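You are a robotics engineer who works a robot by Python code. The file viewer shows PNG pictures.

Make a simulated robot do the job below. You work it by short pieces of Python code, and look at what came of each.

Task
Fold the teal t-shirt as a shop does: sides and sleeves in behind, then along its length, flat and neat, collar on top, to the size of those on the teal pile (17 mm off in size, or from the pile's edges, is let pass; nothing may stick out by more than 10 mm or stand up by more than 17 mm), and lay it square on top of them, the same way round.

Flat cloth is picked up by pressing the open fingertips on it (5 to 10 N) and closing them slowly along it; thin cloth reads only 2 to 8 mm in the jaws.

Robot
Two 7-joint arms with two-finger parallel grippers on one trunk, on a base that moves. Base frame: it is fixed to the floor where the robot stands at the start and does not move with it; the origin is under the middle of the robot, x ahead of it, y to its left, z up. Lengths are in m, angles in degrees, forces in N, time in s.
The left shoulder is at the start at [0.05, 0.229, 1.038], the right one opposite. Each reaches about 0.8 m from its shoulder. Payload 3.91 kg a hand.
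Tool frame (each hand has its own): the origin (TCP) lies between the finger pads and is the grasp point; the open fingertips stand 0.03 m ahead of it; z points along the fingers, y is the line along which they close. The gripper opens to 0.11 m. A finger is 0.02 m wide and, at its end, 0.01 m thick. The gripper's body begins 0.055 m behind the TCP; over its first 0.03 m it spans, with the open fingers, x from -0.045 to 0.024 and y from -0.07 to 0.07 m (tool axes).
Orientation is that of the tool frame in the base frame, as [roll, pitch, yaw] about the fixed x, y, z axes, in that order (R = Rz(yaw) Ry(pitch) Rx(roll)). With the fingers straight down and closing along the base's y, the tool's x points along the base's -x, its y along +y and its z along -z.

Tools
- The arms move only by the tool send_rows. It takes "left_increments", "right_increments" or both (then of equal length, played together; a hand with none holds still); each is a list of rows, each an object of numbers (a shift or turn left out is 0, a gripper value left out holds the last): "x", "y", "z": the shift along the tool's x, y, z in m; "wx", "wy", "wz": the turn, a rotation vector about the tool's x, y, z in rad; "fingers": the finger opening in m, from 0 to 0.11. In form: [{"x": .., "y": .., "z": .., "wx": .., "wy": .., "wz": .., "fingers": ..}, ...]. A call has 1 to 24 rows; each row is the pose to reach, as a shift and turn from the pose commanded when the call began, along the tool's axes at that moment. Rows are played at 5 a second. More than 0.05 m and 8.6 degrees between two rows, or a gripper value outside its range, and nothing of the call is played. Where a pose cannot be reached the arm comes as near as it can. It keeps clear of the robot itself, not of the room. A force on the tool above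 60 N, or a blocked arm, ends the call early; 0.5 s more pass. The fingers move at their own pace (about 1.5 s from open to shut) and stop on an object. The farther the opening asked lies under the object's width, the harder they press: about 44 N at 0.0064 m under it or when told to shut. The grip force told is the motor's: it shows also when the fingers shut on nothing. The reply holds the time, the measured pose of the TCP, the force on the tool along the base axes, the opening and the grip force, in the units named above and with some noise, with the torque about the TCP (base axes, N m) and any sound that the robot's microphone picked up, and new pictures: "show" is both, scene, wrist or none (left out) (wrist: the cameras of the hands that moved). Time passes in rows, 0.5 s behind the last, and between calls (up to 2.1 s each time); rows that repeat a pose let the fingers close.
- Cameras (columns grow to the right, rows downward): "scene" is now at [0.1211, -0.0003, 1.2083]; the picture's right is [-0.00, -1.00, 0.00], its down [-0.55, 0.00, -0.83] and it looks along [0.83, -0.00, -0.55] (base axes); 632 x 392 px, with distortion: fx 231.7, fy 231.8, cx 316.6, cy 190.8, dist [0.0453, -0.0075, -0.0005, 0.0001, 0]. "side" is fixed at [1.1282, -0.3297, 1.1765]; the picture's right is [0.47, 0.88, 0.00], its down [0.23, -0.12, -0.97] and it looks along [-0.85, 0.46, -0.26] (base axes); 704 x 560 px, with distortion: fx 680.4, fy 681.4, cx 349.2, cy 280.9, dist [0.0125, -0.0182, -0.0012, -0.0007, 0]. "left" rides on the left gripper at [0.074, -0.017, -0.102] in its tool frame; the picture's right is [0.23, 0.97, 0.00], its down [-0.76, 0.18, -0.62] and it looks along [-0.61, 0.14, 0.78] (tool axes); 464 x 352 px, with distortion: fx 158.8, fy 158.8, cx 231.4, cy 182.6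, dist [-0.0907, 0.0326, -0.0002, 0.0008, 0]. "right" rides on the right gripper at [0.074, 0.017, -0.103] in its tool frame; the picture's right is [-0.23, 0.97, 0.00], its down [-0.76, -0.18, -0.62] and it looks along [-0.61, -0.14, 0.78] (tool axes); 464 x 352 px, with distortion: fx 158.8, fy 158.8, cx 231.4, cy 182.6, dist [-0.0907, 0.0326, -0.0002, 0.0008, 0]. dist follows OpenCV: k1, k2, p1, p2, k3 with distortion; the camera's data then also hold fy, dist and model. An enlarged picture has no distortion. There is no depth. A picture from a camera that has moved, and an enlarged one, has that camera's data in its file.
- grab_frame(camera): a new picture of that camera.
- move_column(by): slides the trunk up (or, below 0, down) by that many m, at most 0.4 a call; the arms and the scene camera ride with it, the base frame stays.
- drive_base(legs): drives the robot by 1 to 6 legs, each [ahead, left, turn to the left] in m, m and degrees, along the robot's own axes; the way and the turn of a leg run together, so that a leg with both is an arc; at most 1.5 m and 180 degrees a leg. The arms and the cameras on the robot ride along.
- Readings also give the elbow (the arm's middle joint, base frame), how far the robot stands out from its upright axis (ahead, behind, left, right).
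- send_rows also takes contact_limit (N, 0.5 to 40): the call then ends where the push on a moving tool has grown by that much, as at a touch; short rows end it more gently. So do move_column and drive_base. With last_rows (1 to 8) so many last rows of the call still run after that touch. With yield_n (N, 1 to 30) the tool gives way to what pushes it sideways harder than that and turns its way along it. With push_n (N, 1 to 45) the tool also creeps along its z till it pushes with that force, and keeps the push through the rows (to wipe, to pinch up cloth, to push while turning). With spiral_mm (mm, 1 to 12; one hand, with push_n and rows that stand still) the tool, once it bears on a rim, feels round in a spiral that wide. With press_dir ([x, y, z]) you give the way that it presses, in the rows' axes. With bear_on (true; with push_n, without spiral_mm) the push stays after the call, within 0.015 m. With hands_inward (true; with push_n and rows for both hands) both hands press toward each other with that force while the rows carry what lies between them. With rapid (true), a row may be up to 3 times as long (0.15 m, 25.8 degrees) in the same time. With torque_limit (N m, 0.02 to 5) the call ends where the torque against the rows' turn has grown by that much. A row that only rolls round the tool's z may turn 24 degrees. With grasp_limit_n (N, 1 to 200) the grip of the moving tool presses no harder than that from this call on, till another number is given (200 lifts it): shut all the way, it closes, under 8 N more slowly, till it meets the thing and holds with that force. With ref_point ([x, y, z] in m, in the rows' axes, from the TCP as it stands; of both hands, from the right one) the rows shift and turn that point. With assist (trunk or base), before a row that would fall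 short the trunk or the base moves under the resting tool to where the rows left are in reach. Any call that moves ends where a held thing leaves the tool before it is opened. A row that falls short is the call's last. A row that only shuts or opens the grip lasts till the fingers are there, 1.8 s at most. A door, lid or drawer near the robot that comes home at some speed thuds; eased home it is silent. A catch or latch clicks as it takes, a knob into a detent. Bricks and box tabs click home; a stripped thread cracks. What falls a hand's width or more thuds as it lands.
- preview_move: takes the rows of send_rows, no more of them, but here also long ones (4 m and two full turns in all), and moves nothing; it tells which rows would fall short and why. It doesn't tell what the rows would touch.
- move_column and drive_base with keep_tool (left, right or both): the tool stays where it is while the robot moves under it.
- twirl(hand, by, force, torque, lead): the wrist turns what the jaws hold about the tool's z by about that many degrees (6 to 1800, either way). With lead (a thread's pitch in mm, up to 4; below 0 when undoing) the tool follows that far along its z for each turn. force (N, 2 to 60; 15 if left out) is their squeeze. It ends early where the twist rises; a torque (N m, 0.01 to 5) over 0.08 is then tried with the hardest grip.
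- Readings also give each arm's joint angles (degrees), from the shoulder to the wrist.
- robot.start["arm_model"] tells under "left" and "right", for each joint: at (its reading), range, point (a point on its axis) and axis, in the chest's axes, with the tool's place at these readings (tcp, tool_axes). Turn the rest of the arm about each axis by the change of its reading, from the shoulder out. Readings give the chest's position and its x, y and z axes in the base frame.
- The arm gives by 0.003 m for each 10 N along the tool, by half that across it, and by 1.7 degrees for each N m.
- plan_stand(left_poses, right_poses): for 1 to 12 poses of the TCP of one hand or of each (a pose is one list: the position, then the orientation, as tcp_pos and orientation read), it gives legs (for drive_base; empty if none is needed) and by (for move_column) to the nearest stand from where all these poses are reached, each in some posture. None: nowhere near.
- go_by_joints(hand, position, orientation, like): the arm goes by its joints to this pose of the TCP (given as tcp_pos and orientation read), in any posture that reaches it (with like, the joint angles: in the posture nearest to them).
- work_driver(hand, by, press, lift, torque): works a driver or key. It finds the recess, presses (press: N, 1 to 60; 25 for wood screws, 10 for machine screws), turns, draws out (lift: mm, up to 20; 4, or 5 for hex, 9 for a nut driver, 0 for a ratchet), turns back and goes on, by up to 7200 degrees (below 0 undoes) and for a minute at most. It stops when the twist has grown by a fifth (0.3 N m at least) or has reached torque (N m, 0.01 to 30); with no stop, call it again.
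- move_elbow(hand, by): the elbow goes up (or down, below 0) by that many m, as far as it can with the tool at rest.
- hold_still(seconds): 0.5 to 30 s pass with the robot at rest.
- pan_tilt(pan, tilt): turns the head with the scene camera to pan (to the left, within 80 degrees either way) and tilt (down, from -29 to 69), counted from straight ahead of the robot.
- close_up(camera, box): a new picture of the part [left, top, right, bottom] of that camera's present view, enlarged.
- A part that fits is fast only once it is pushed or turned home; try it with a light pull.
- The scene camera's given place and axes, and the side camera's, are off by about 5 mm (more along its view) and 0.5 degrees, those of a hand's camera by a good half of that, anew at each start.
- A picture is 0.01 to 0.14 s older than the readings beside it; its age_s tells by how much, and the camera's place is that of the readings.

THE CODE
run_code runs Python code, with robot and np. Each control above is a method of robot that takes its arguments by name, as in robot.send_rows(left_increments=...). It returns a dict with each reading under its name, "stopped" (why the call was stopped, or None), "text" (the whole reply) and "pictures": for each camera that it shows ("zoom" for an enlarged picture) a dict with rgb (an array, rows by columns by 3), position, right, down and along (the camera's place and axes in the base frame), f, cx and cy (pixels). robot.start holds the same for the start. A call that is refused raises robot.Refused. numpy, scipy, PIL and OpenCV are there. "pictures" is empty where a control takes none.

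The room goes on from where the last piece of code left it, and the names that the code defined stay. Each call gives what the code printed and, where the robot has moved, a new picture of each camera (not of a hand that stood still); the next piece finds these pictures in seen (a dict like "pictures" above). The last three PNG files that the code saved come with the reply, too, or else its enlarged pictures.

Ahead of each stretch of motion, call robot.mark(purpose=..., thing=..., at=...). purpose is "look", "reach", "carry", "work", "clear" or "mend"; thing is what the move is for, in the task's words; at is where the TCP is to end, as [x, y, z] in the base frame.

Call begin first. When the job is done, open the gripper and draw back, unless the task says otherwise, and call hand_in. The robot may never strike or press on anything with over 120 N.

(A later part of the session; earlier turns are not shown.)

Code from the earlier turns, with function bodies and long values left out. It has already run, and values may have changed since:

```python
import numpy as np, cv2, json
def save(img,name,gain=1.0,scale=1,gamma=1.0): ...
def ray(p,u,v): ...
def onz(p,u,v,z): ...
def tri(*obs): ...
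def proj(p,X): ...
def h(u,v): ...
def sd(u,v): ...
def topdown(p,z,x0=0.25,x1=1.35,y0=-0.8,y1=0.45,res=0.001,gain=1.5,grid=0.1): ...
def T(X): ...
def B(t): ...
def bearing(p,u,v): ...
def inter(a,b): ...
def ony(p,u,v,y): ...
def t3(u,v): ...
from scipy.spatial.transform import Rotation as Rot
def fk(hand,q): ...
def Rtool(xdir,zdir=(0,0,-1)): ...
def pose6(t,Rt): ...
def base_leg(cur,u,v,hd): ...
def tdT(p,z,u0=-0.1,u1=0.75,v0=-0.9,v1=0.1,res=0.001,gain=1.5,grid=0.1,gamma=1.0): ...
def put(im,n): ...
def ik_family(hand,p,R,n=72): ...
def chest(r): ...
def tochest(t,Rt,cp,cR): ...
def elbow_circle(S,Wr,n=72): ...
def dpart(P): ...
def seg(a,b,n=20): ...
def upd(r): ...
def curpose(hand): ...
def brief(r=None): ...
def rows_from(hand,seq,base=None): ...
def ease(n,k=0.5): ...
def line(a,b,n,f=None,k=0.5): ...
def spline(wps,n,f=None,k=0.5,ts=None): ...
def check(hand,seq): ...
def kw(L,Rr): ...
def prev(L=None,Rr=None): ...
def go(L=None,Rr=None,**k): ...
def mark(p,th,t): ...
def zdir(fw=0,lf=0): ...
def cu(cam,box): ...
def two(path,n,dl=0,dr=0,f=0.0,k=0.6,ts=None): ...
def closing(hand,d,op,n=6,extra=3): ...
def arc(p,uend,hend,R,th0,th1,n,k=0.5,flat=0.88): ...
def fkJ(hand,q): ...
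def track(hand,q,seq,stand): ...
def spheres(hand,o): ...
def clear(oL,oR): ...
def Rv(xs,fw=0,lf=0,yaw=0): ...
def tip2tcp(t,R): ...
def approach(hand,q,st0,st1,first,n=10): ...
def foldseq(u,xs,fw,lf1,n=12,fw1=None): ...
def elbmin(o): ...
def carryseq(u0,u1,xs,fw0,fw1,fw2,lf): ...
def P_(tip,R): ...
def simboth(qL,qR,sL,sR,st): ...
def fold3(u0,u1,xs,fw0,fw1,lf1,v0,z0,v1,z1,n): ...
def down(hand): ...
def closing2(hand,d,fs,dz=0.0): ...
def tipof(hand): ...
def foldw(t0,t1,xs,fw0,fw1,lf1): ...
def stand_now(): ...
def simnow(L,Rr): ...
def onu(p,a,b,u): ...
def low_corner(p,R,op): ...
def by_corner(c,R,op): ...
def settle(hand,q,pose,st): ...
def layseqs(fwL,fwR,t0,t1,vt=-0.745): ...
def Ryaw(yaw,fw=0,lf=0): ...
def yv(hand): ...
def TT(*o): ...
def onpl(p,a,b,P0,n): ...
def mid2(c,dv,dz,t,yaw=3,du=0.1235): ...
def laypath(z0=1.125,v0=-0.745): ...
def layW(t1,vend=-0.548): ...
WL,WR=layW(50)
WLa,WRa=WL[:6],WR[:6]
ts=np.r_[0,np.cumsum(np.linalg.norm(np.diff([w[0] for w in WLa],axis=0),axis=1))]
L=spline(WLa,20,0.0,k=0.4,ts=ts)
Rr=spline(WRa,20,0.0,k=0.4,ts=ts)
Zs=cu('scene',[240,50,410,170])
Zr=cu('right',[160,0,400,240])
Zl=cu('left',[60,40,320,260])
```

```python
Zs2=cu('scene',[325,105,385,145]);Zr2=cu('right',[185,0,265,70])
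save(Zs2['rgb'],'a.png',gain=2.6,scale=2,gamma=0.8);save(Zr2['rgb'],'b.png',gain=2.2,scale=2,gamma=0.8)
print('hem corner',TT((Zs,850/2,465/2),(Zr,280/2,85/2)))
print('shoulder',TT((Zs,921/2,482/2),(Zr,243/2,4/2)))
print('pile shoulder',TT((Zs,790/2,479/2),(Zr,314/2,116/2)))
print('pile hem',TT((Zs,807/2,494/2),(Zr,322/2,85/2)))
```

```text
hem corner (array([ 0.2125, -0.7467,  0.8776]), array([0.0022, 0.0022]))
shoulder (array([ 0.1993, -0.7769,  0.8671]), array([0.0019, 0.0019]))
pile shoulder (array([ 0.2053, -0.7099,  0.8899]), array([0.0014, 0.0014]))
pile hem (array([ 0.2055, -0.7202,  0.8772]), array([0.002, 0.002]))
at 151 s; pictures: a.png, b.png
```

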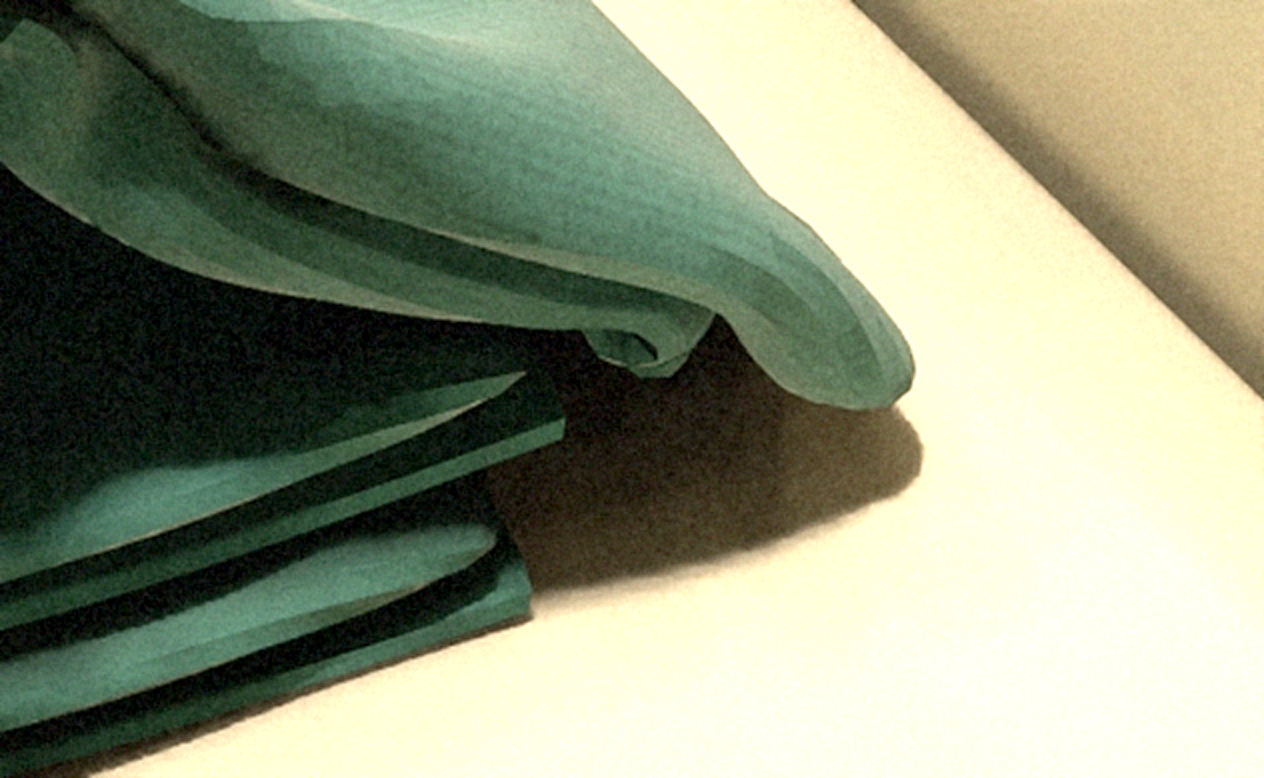

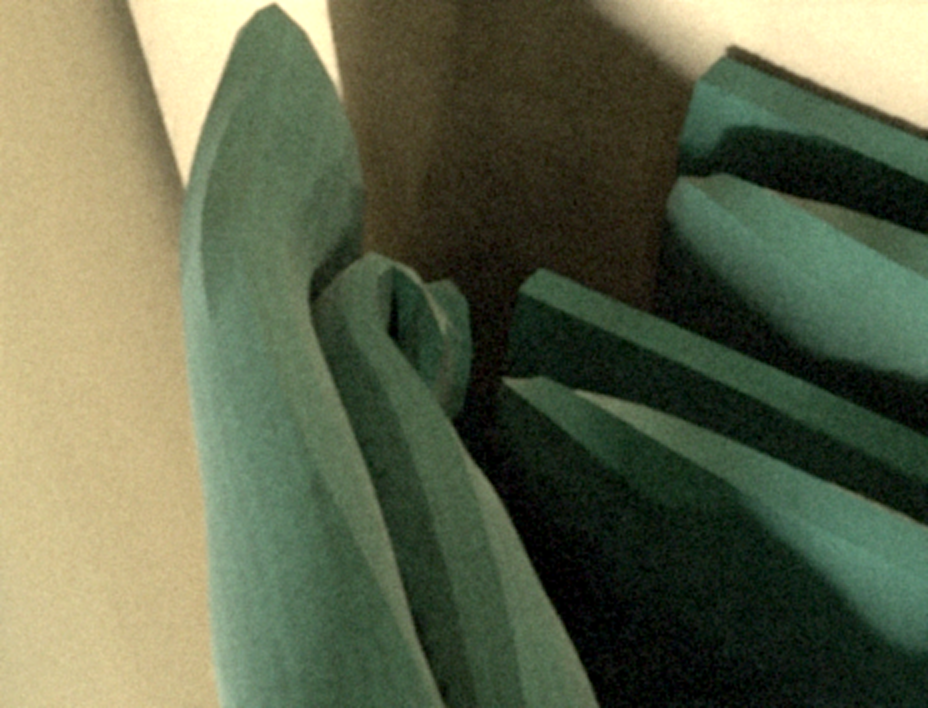

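```python
a1,b1=mid2([0.298,-0.572,0.940],0.0112,0.0025,52,du=0.1233)
a2,b2=mid2([0.297,-0.540,0.919],0.012,0.002,50,du=0.1233)
L=spline([curpose('left'),a1,a2],10,0.0,k=0.6);Rr=spline([curpose('right'),b1,b2],10,0.0,k=0.6)
qL,qR=simnow(L,Rr)
r=go(L,Rr)
print(tipof('left'),tipof('right'))
Zs=cu('scene',[240,60,400,170]);Zr=cu('right',[140,0,380,240]);Zl=cu('left',[120,60,320,230])
save(Zs['rgb'],'a.png',gain=2.2,scale=2);save(Zr['rgb'],'b.png',gain=1.8,scale=2);save(Zl['rgb'],'c.png',gain=1.3,scale=2)
```

```text
err 0.0 0.0 {'arms': 0.047, 'part': 0.055, 'wall': 0.121, 'table': 0.064, 'chest': 0.11}
  qL [  73.   39.  -85.   79. -114.   29.   87.] elb [ 0.14 -0.12  1.1 ]  qR [  94.  -18. -123.   69. -127.   83. -125.] elb [-0.06 -0.61  1.18]
t 153.5 stopped None base [-0.312 -0.346] -26.8 chest z 1.1734 out [0.69, 0.3, 0.47, 0.3]
  left [ 0.347  -0.5135  0.9387] z [ 0.39 -0.7  -0.6 ] x [0.92 0.32 0.23] F [0.5 0.3 1. ] gap 0.007 7.4 elb [ 0.139 -0.116  1.102] [73.3, 39.2, -85.9, 79.1, -112.9, 28.6, 87.1]
  right [ 0.2188 -0.5268  0.935 ] z [ 0.55 -0.62 -0.55] x [-0.83 -0.44 -0.34] F [-0.9 -1.4 -0.9] gap 0.0039 43.7 elb [-0.058 -0.615  1.174] [92.1, -16.4, -120.0, 69.1, -130.6, 84.9, -126.3]
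  > left joints allow a turn about the tool's z of: [340.0, -140.0]
  > right joints allow a turn about the tool's z of: [160.0, -50.0]
[ 0.35885885 -0.53443376  0.92078063] [ 0.2354259  -0.54555843  0.91843843]
at 154 s; pictures: scene, right, left, side, a.png, b.png, c.png
```

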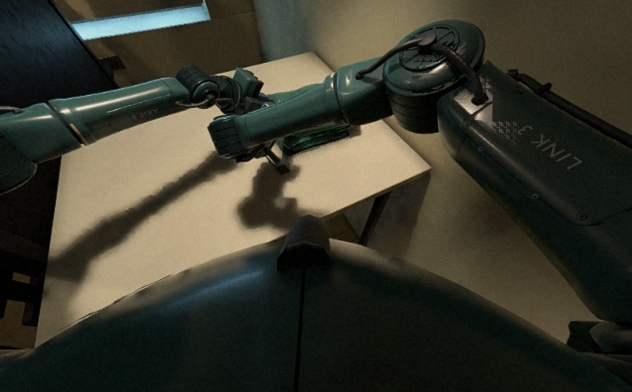

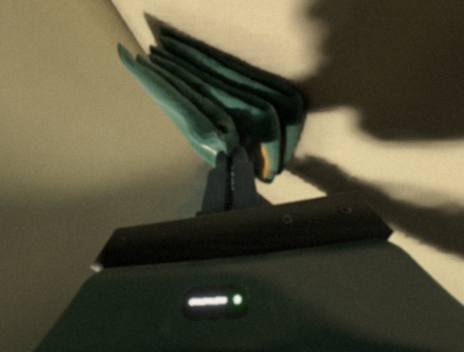

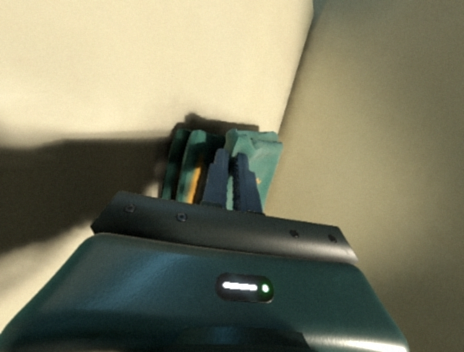

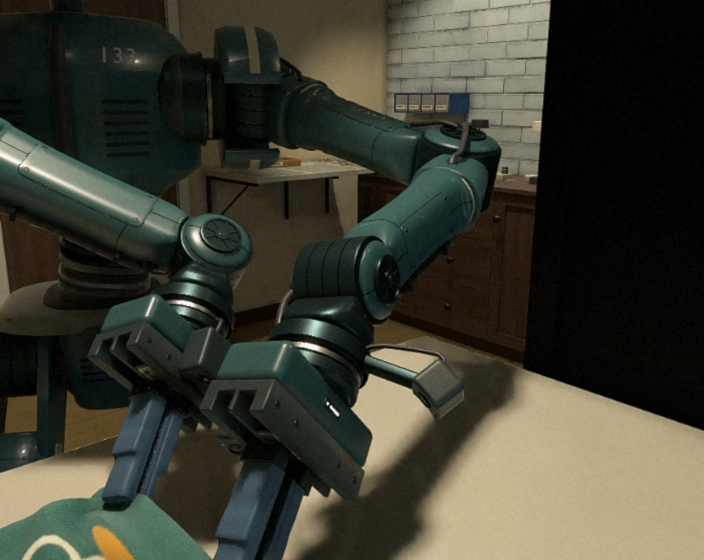

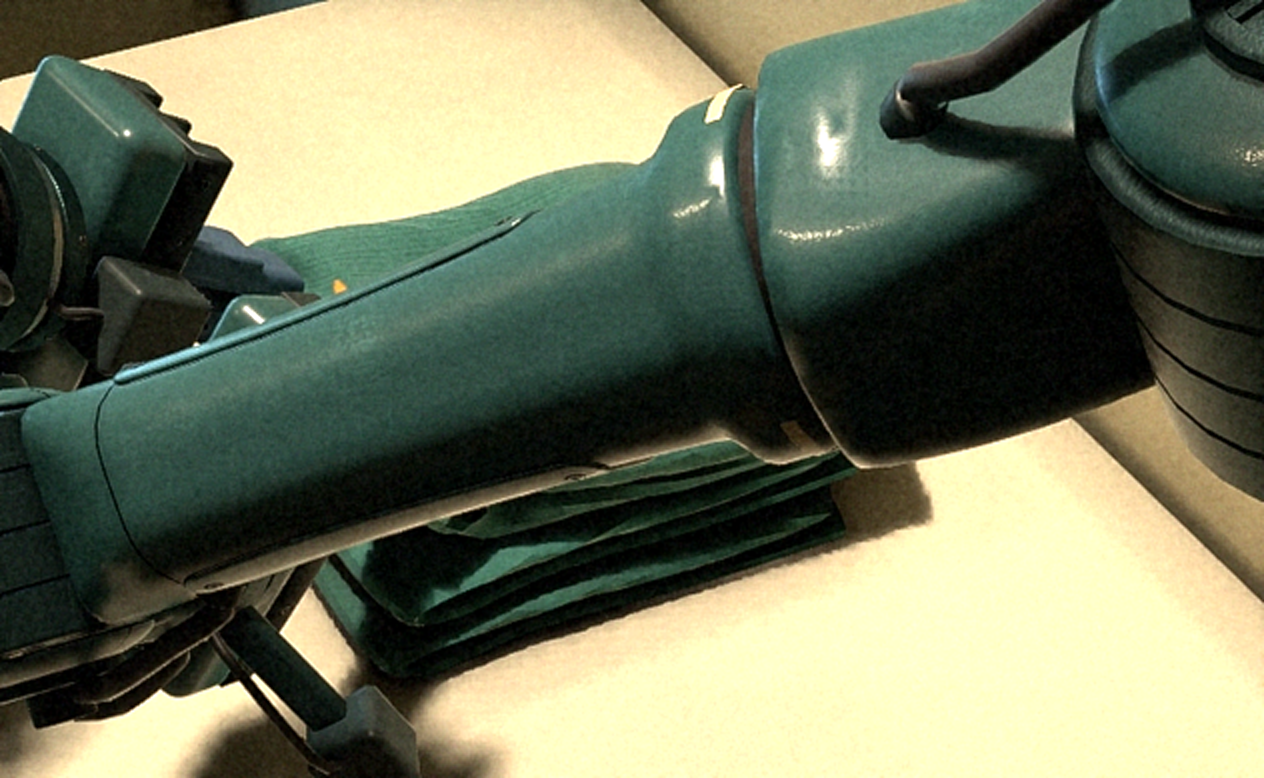

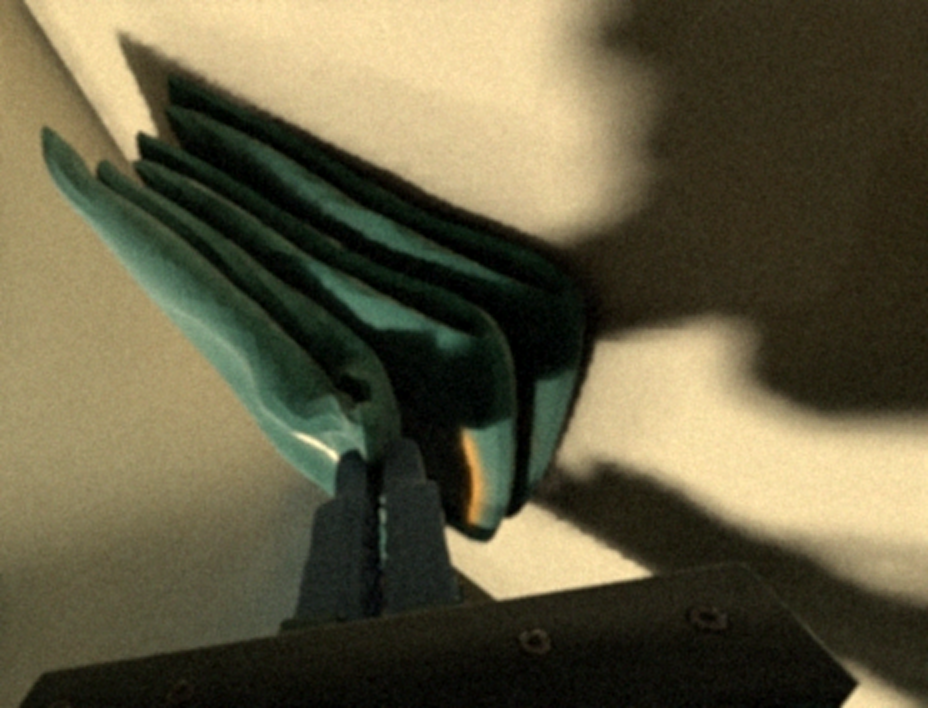

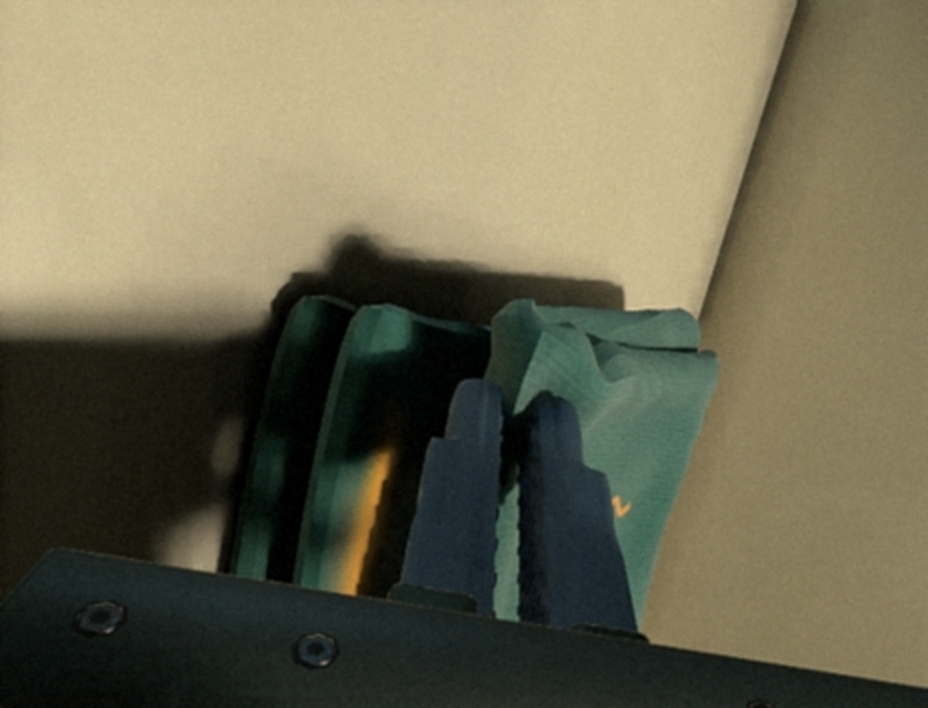

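```python
for nm,(a,b) in dict(mysh=(46,128),myhem=(101,163),psh=(136,164),phem=(140,134),p2sh=(170,108),p2hem=(168,78),pfold=(488,318),p2fold=(572,272),myfold=(368,410),myfoldlow=(372,352)).items():
    print(nm,[onu(Zr,a/2,b/2,u).round(4) for u in (0.2,0.21)])
print()
for nm,(a,b,z) in dict(myhemfar=(685,310,0.895),mytopfar=(712,352,0.91),myhemmid=(600,308,0.895),myfoldlow=(522,299,0.905),myfoldtop=(565,323,0.92),pfold=(375,305,0.885),pmid=(470,325,0.885),p2fold=(312,296,0.865)).items():
    print(nm,[T(onz(Zl,a/2,b/2,zz)).round(4) for zz in (z-0.005,z+0.005)])
Zd=cu('side',[0,440,260,560]);save(Zd['rgb'],'a.png',gain=1.6,scale=2)
Zr2=cu('right',[205,115,295,185]);save(Zr2['rgb'],'b.png',gain=2.2,scale=2,gamma=0.8)
Zl2=cu('left',[195,105,295,185]);save(Zl2['rgb'],'c.png',gain=1.3,scale=2,gamma=0.9)
```

```text
mysh [array([ 0.2   , -0.7456,  0.8988]), array([ 0.21  , -0.7719,  0.8933])]
myhem [array([ 0.2   , -0.7029,  0.8986]), array([ 0.21  , -0.7249,  0.8931])]
psh [array([ 0.2   , -0.6883,  0.8913]), array([ 0.21  , -0.7089,  0.8851])]
phem [array([ 0.2   , -0.7008,  0.8798]), array([ 0.21  , -0.7226,  0.8724])]
p2sh [array([ 0.2   , -0.701 ,  0.8636]), array([ 0.21  , -0.7228,  0.8546])]
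p2hem [array([ 0.2   , -0.7171,  0.8518]), array([ 0.21  , -0.7406,  0.8416])]
pfold [array([ 0.2   , -0.537 ,  0.8755]), array([ 0.21  , -0.5423,  0.8677])]
p2fold [array([ 0.2   , -0.5281,  0.8511]), array([ 0.21  , -0.5325,  0.8408])]
myfold [array([ 0.2   , -0.5441,  0.9164]), array([ 0.21  , -0.5501,  0.9127])]
myfoldlow [array([ 0.2   , -0.5559,  0.9021]), array([ 0.21  , -0.5631,  0.897 ])]

myhemfar [array([ 0.4118, -0.7051,  0.89  ]), array([ 0.4085, -0.6792,  0.9   ])]
mytopfar [array([ 0.3965, -0.7162,  0.905 ]), array([ 0.3943, -0.6852,  0.915 ])]
myhemmid [array([ 0.3968, -0.6222,  0.89  ]), array([ 0.3949, -0.6034,  0.9   ])]
myfoldlow [array([ 0.3886, -0.5576,  0.9   ]), array([ 0.3872, -0.5433,  0.91  ])]
myfoldtop [array([ 0.3847, -0.5583,  0.915 ]), array([ 0.3836, -0.5415,  0.925 ])]
pfold [array([ 0.3771, -0.5237,  0.88  ]), array([ 0.3769, -0.5144,  0.89  ])]
pmid [array([ 0.3787, -0.5626,  0.88  ]), array([ 0.3784, -0.5501,  0.89  ])]
p2fold [array([ 0.3755, -0.5201,  0.86  ]), array([ 0.3755, -0.5123,  0.87  ])]
at 157 s; pictures: a.png, b.png, c.png
```

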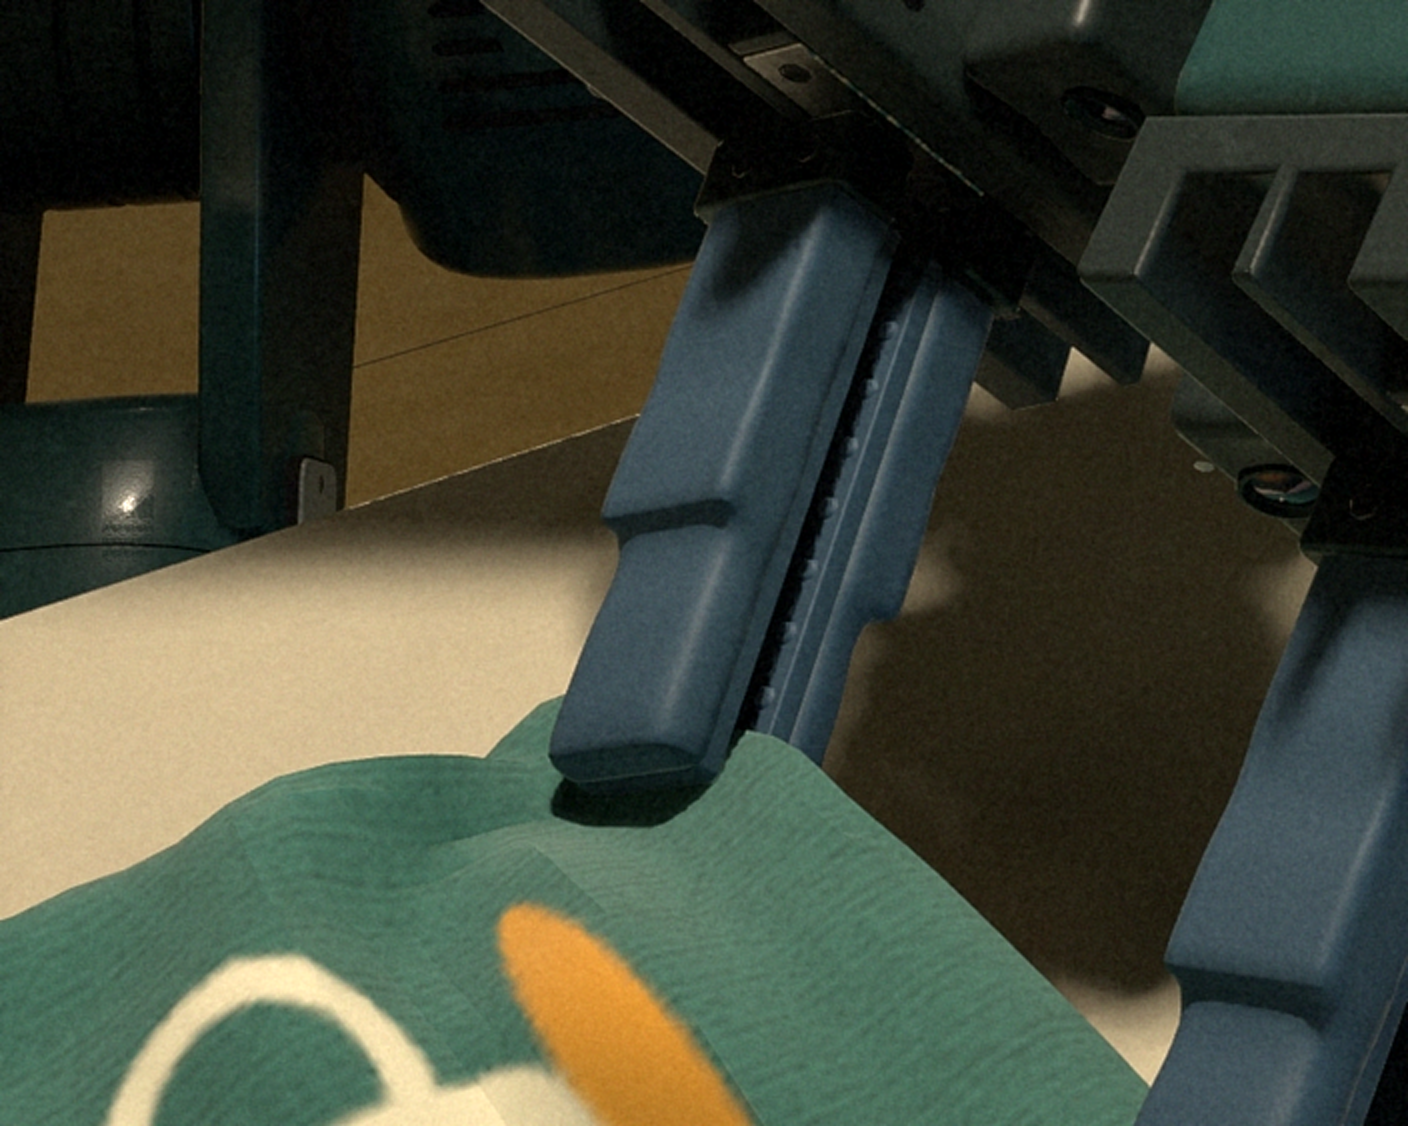

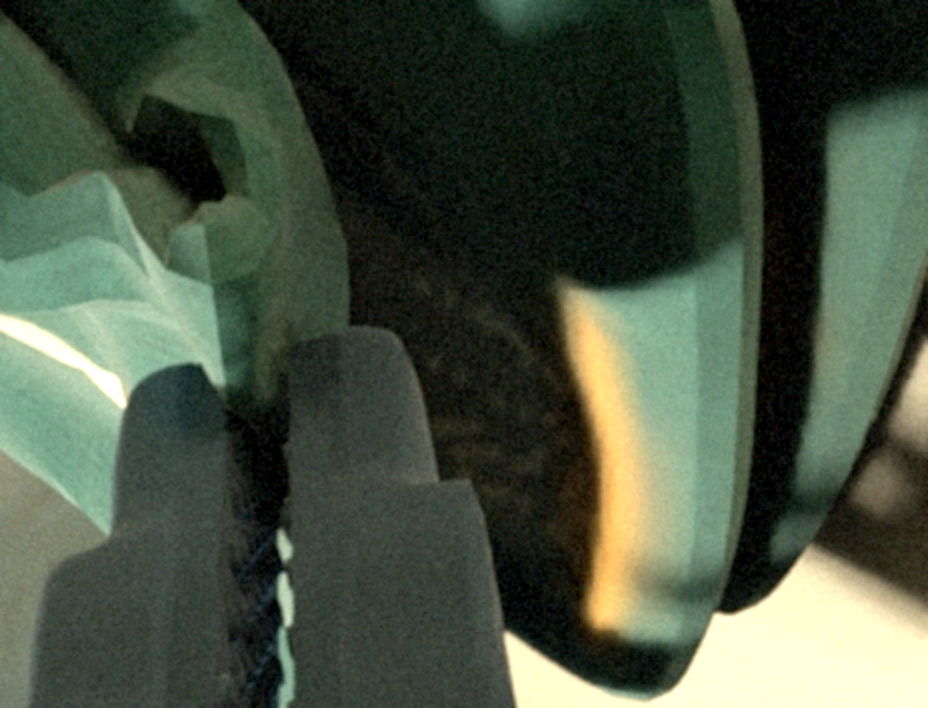

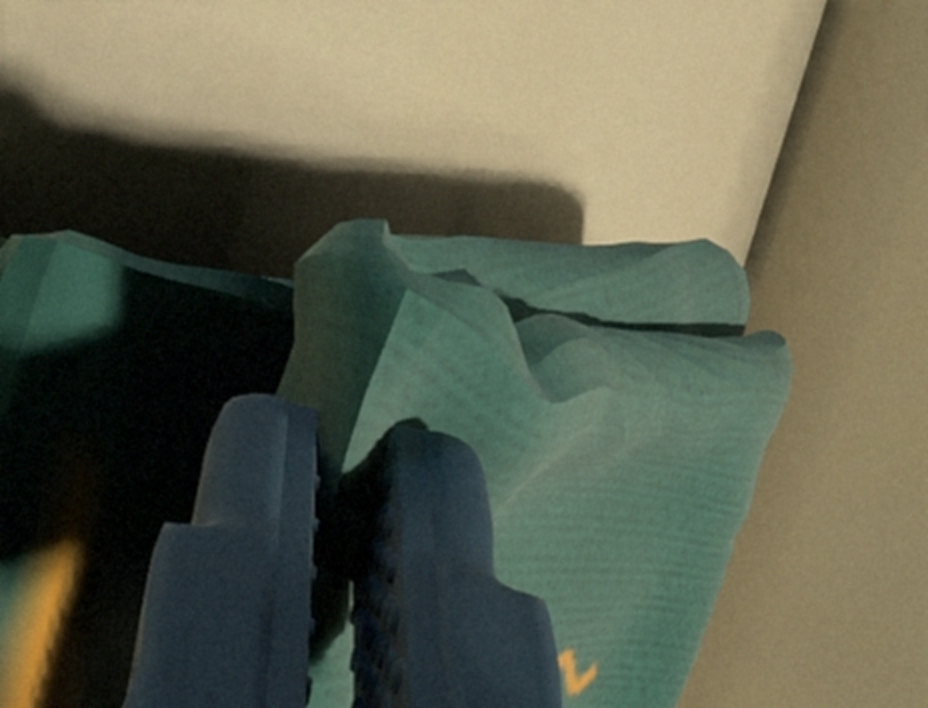

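```python
d=np.array([-0.007,0.013,-0.003])
pl,pr=curpose('left'),curpose('right')
L=line(pl,(pl[0]+d,pl[1]),5,0.0,k=0.5);Rr=line(pr,(pr[0]+d,pr[1]),5,0.0,k=0.5)
qL,qR=simnow(L,Rr)
r=go(L,Rr)
print(tipof('left'),tipof('right'))
Zs=cu('scene',[240,60,400,170]);Zr=cu('right',[100,0,340,240]);Zl=cu('left',[120,60,320,230])
save(Zs['rgb'],'a.png',gain=2.2,scale=2);save(Zr['rgb'],'b.png',gain=1.8,scale=2);save(Zl['rgb'],'c.png',gain=1.3,scale=2)
```

```text
err 0.0 0.0 {'arms': 0.049, 'part': 0.04, 'wall': 0.163, 'table': 0.062, 'chest': 0.11}
  qL [  72.   42.  -86.   83. -115.   28.   89.] elb [ 0.14 -0.1   1.1 ]  qR [  92.  -18. -120.   70. -131.   86. -125.] elb [-0.06 -0.61  1.17]
t 159.8 stopped None base [-0.312 -0.346] -26.8 chest z 1.1734 out [0.68, 0.3, 0.48, 0.3]
  left [ 0.3401 -0.5007  0.9362] z [ 0.39 -0.7  -0.6 ] x [0.92 0.32 0.23] F [0.2 0.3 1.1] gap 0.007 7.1 elb [ 0.137 -0.101  1.101] [72.3, 41.9, -85.6, 82.6, -115.0, 28.6, 89.0]
  right [ 0.2117 -0.5139  0.9317] z [ 0.55 -0.63 -0.55] x [-0.83 -0.44 -0.34] F [-0.9 -1.7 -1.1] gap 0.0039 44.0 elb [-0.057 -0.608  1.172] [91.8, -17.7, -120.0, 69.5, -130.4, 86.3, -125.1]
  > left joints allow a turn about the tool's z of: [340.0, -140.0]
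  > right joints allow a turn about the tool's z of: [160.0, -50.0]
[ 0.35190438 -0.52168145  0.91828063] [ 0.22825944 -0.5326352   0.91516809]
at 160 s; pictures: scene, right, left, side, a.png, b.png, c.png
```

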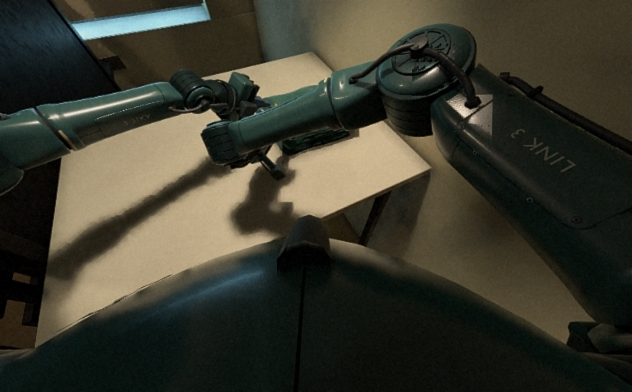

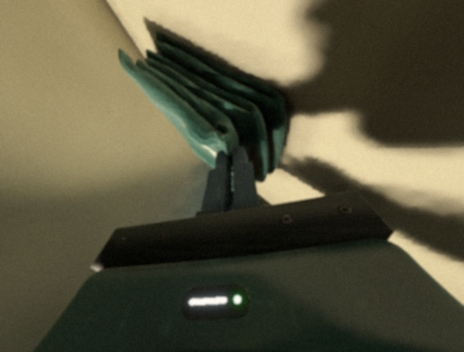

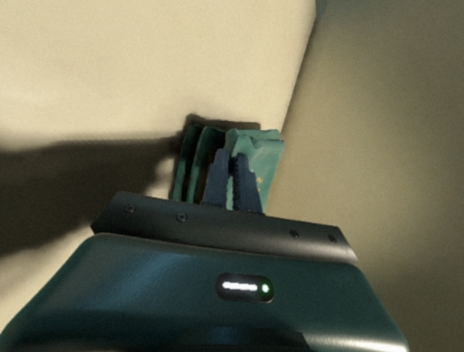

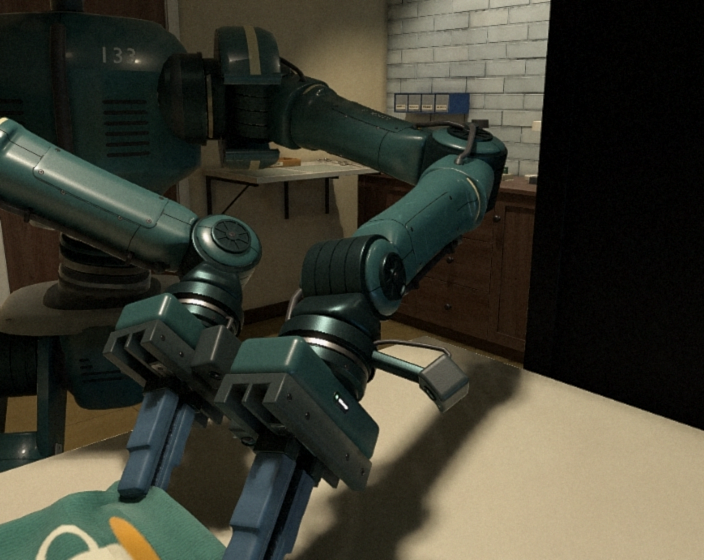

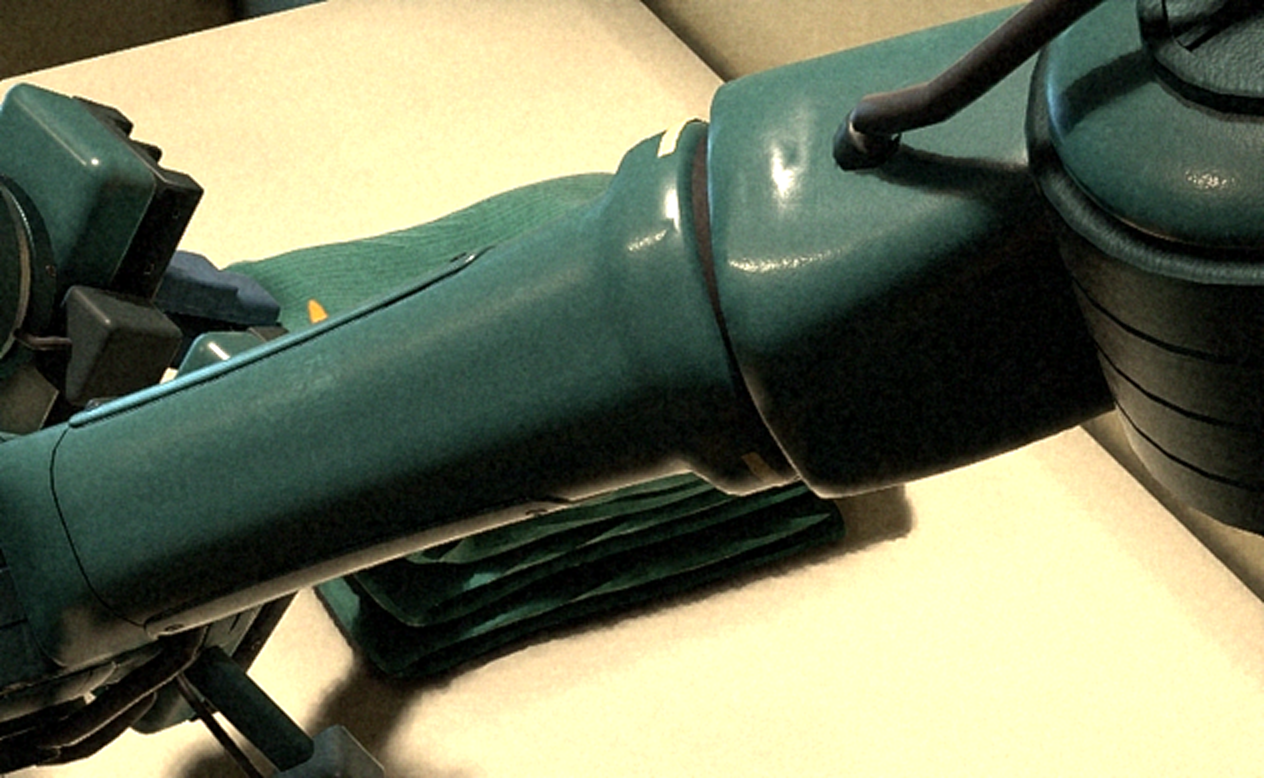

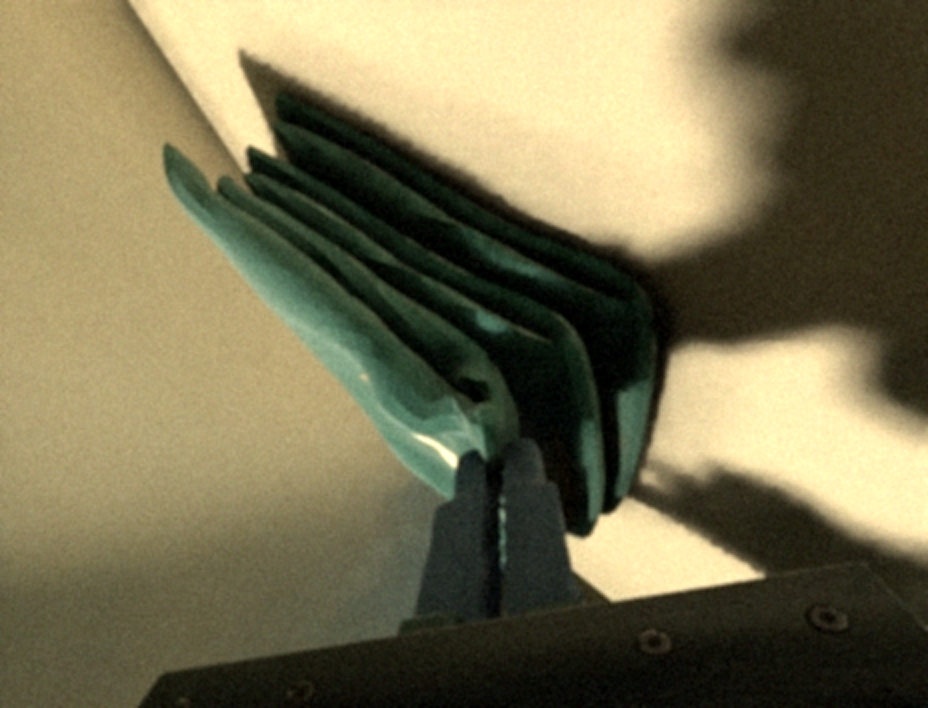

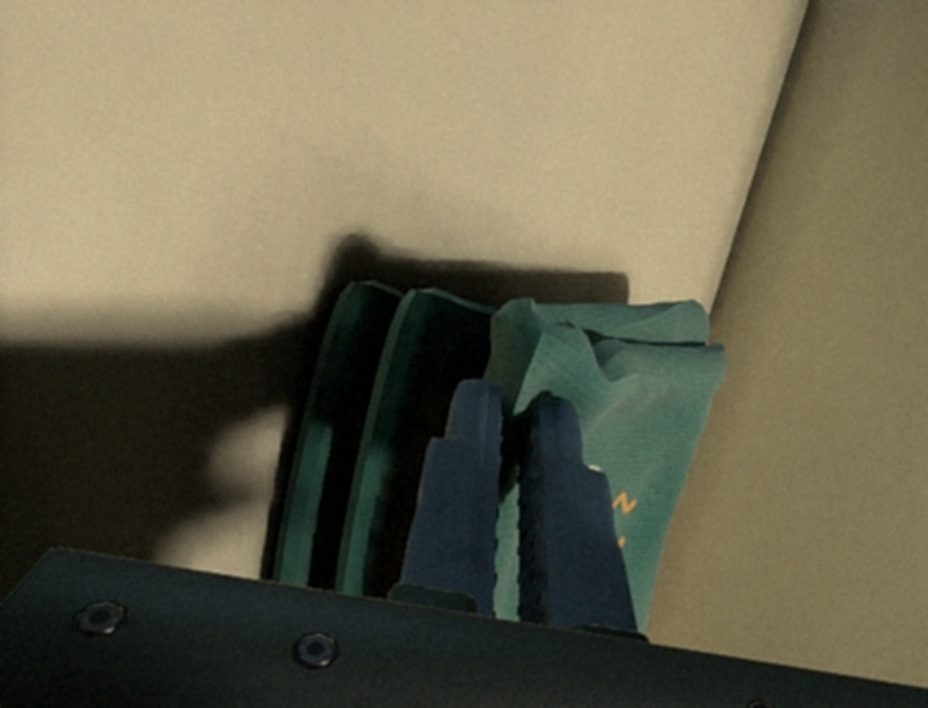

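```python
for nm,(a,b) in dict(mysh=(166,145),myhem=(220,178),psh=(247,177),phem=(250,147),myfold=(485,410)).items():
    print(nm,[onu(Zr,a/2,b/2,u).round(4) for u in (0.2,0.21)])
print()
for nm,(a,b,z) in dict(myhemfar=(693,300,0.895),mytopfar=(720,345,0.91),myhemmid=(600,305,0.895),myfoldlow=(522,299,0.903),myfoldtop=(565,323,0.918),pfold=(425,289,0.885),p2fold=(360,281,0.865)).items():
    print(nm,[T(onz(Zl,a/2,b/2,zz)).round(4) for zz in (z-0.005,z+0.005)])
put(tdT(Zs,0.908,0.15,0.45,-0.8,-0.45,0.0005,2,0.05),'a.png')
Zr2=cu('right',[105,20,205,100]);save(Zr2['rgb'],'b.png',gain=2.2,scale=2,gamma=0.8)
Zl2=cu('left',[215,105,295,165]);save(Zl2['rgb'],'c.png',gain=1.3,scale=2,gamma=0.9)
```

```text
mysh [array([ 0.2   , -0.7405,  0.8986]), array([ 0.21  , -0.7659,  0.8937])]
myhem [array([ 0.2   , -0.6979,  0.8974]), array([ 0.21  , -0.7192,  0.8924])]
psh [array([ 0.2   , -0.6869,  0.8908]), array([ 0.21  , -0.7073,  0.8851])]
phem [array([ 0.2   , -0.7006,  0.879 ]), array([ 0.21  , -0.7221,  0.8722])]
myfold [array([ 0.2   , -0.5361,  0.9113]), array([ 0.21  , -0.5422,  0.9076])]

myhemfar [array([ 0.4099, -0.6925,  0.89  ]), array([ 0.4061, -0.666 ,  0.9   ])]
mytopfar [array([ 0.3936, -0.7046,  0.905 ]), array([ 0.3909, -0.6728,  0.915 ])]
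myhemmid [array([ 0.3904, -0.6044,  0.89  ]), array([ 0.3883, -0.5857,  0.9   ])]
myfoldlow [array([ 0.3815, -0.5443,  0.898 ]), array([ 0.3802, -0.53  ,  0.908 ])]
myfoldtop [array([ 0.3777, -0.5449,  0.913 ]), array([ 0.3766, -0.5281,  0.923 ])]
pfold [array([ 0.3774, -0.525 ,  0.88  ]), array([ 0.3766, -0.5143,  0.89  ])]
p2fold [array([ 0.3757, -0.5203,  0.86  ]), array([ 0.3751, -0.5115,  0.87  ])]
at 160 s; pictures: a.png, b.png, c.png
```

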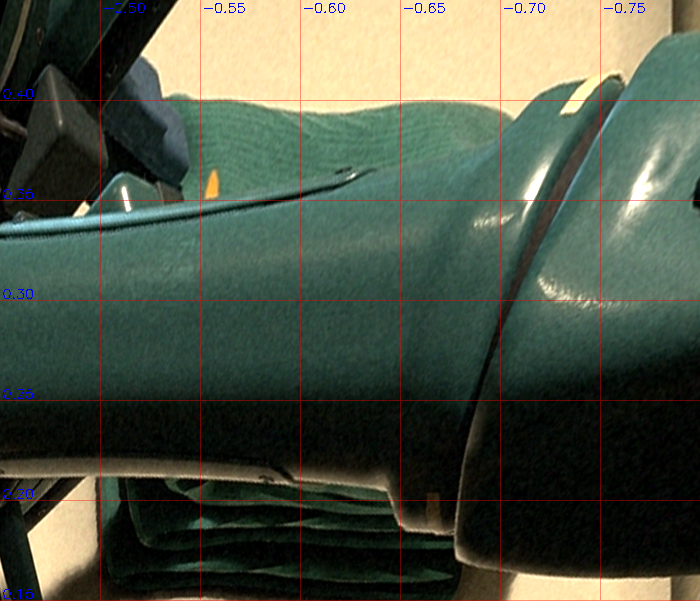

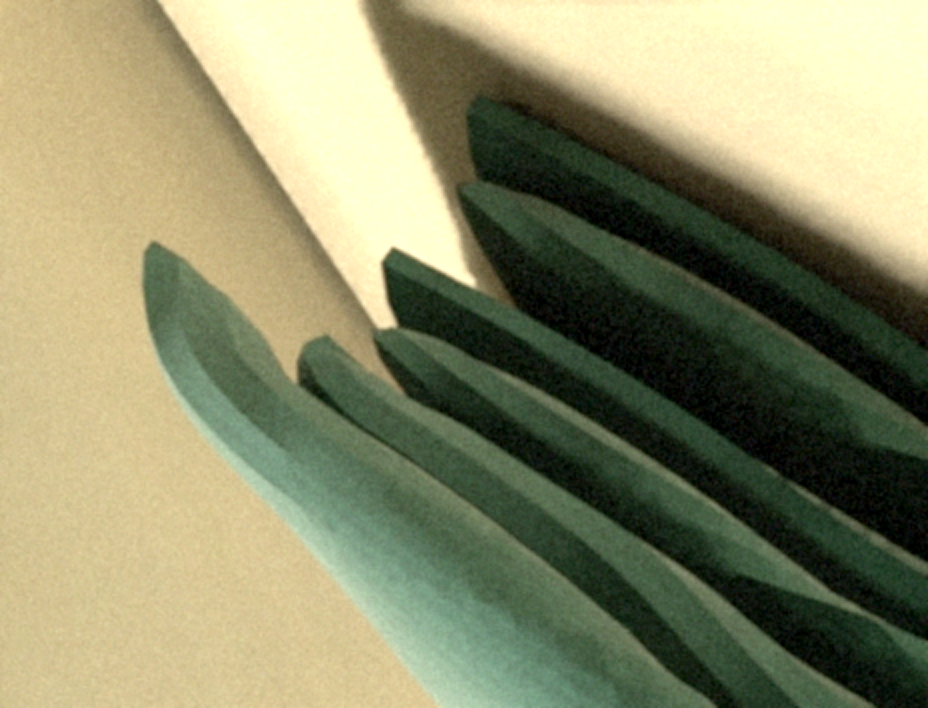

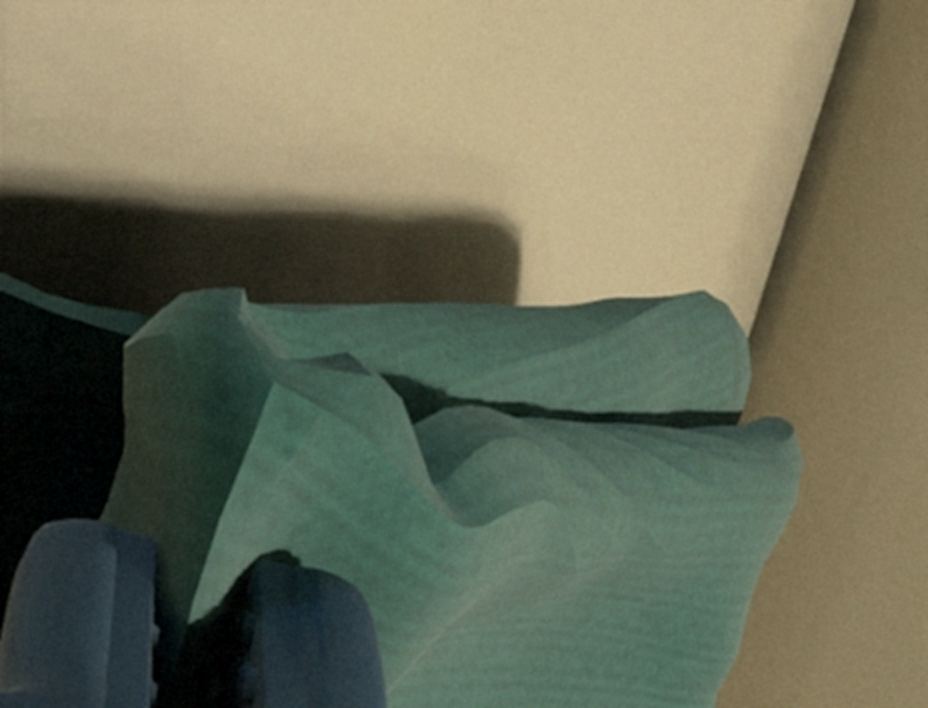

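```python
tl,tr=tipof('left'),tipof('right');RL,RR=curpose('left')[1],curpose('right')[1]
Rz=Rot.from_euler('z',-2,degrees=True).as_matrix()
a0=P_(tl+[-0.002,0.0,0.0],Rz@RL);b0=P_(tr+[-0.002,0.006,0.001],Rz@RR)
L=line(curpose('left'),a0,3,0.0,k=0.3);Rr=line(curpose('right'),b0,3,0.0,k=0.3)
L+=[(a0[0],a0[1],0.022)];Rr+=[(b0[0],b0[1],0.02)]
WL=[a0,P_([0.350,-0.502,0.920],Rv(1,21,-44,1)),P_([0.349,-0.486,0.932],Rv(1,20,-36,1)),P_([0.342,-0.49,0.975],Rv(1,16,-20,2)),P_([0.33,-0.515,1.02],Rv(1,10,-5,3))]
WR=[b0,P_([0.225,-0.509,0.918],Rv(-1,31,-44,1)),P_([0.220,-0.495,0.932],Rv(-1,30,-36,1)),P_([0.19,-0.52,1.0],Rv(-1,25,-22,0)),P_([0.15,-0.62,1.10],Rv(-1,15,-8,0))]
ts=[0,0.16,0.32,0.6,1.0]
L+=spline(WL,20,0.026,k=0.4,ts=ts);Rr+=spline(WR,20,0.024,k=0.4,ts=ts)
qL,qR=simnow(L,Rr);prev(L,Rr)
```

```text
err 0.001 0.001 {'arms': 0.048, 'part': 0.033, 'wall': 0.004, 'table': 0.062, 'chest': 0.105}
  qL [ 97.  17. -92.  54. -92.  86.  67.] elb [ 0.14 -0.24  1.21]  qR [ 105.   17.  -85.   84.  -93.   94. -141.] elb [-0.14 -0.77  1.25]
[(np.float64(0.012), np.float64(3.6)), (np.float64(0.0212), np.float64(3.3))] every row is in reach
at 160 s; pictures: scene, side
```

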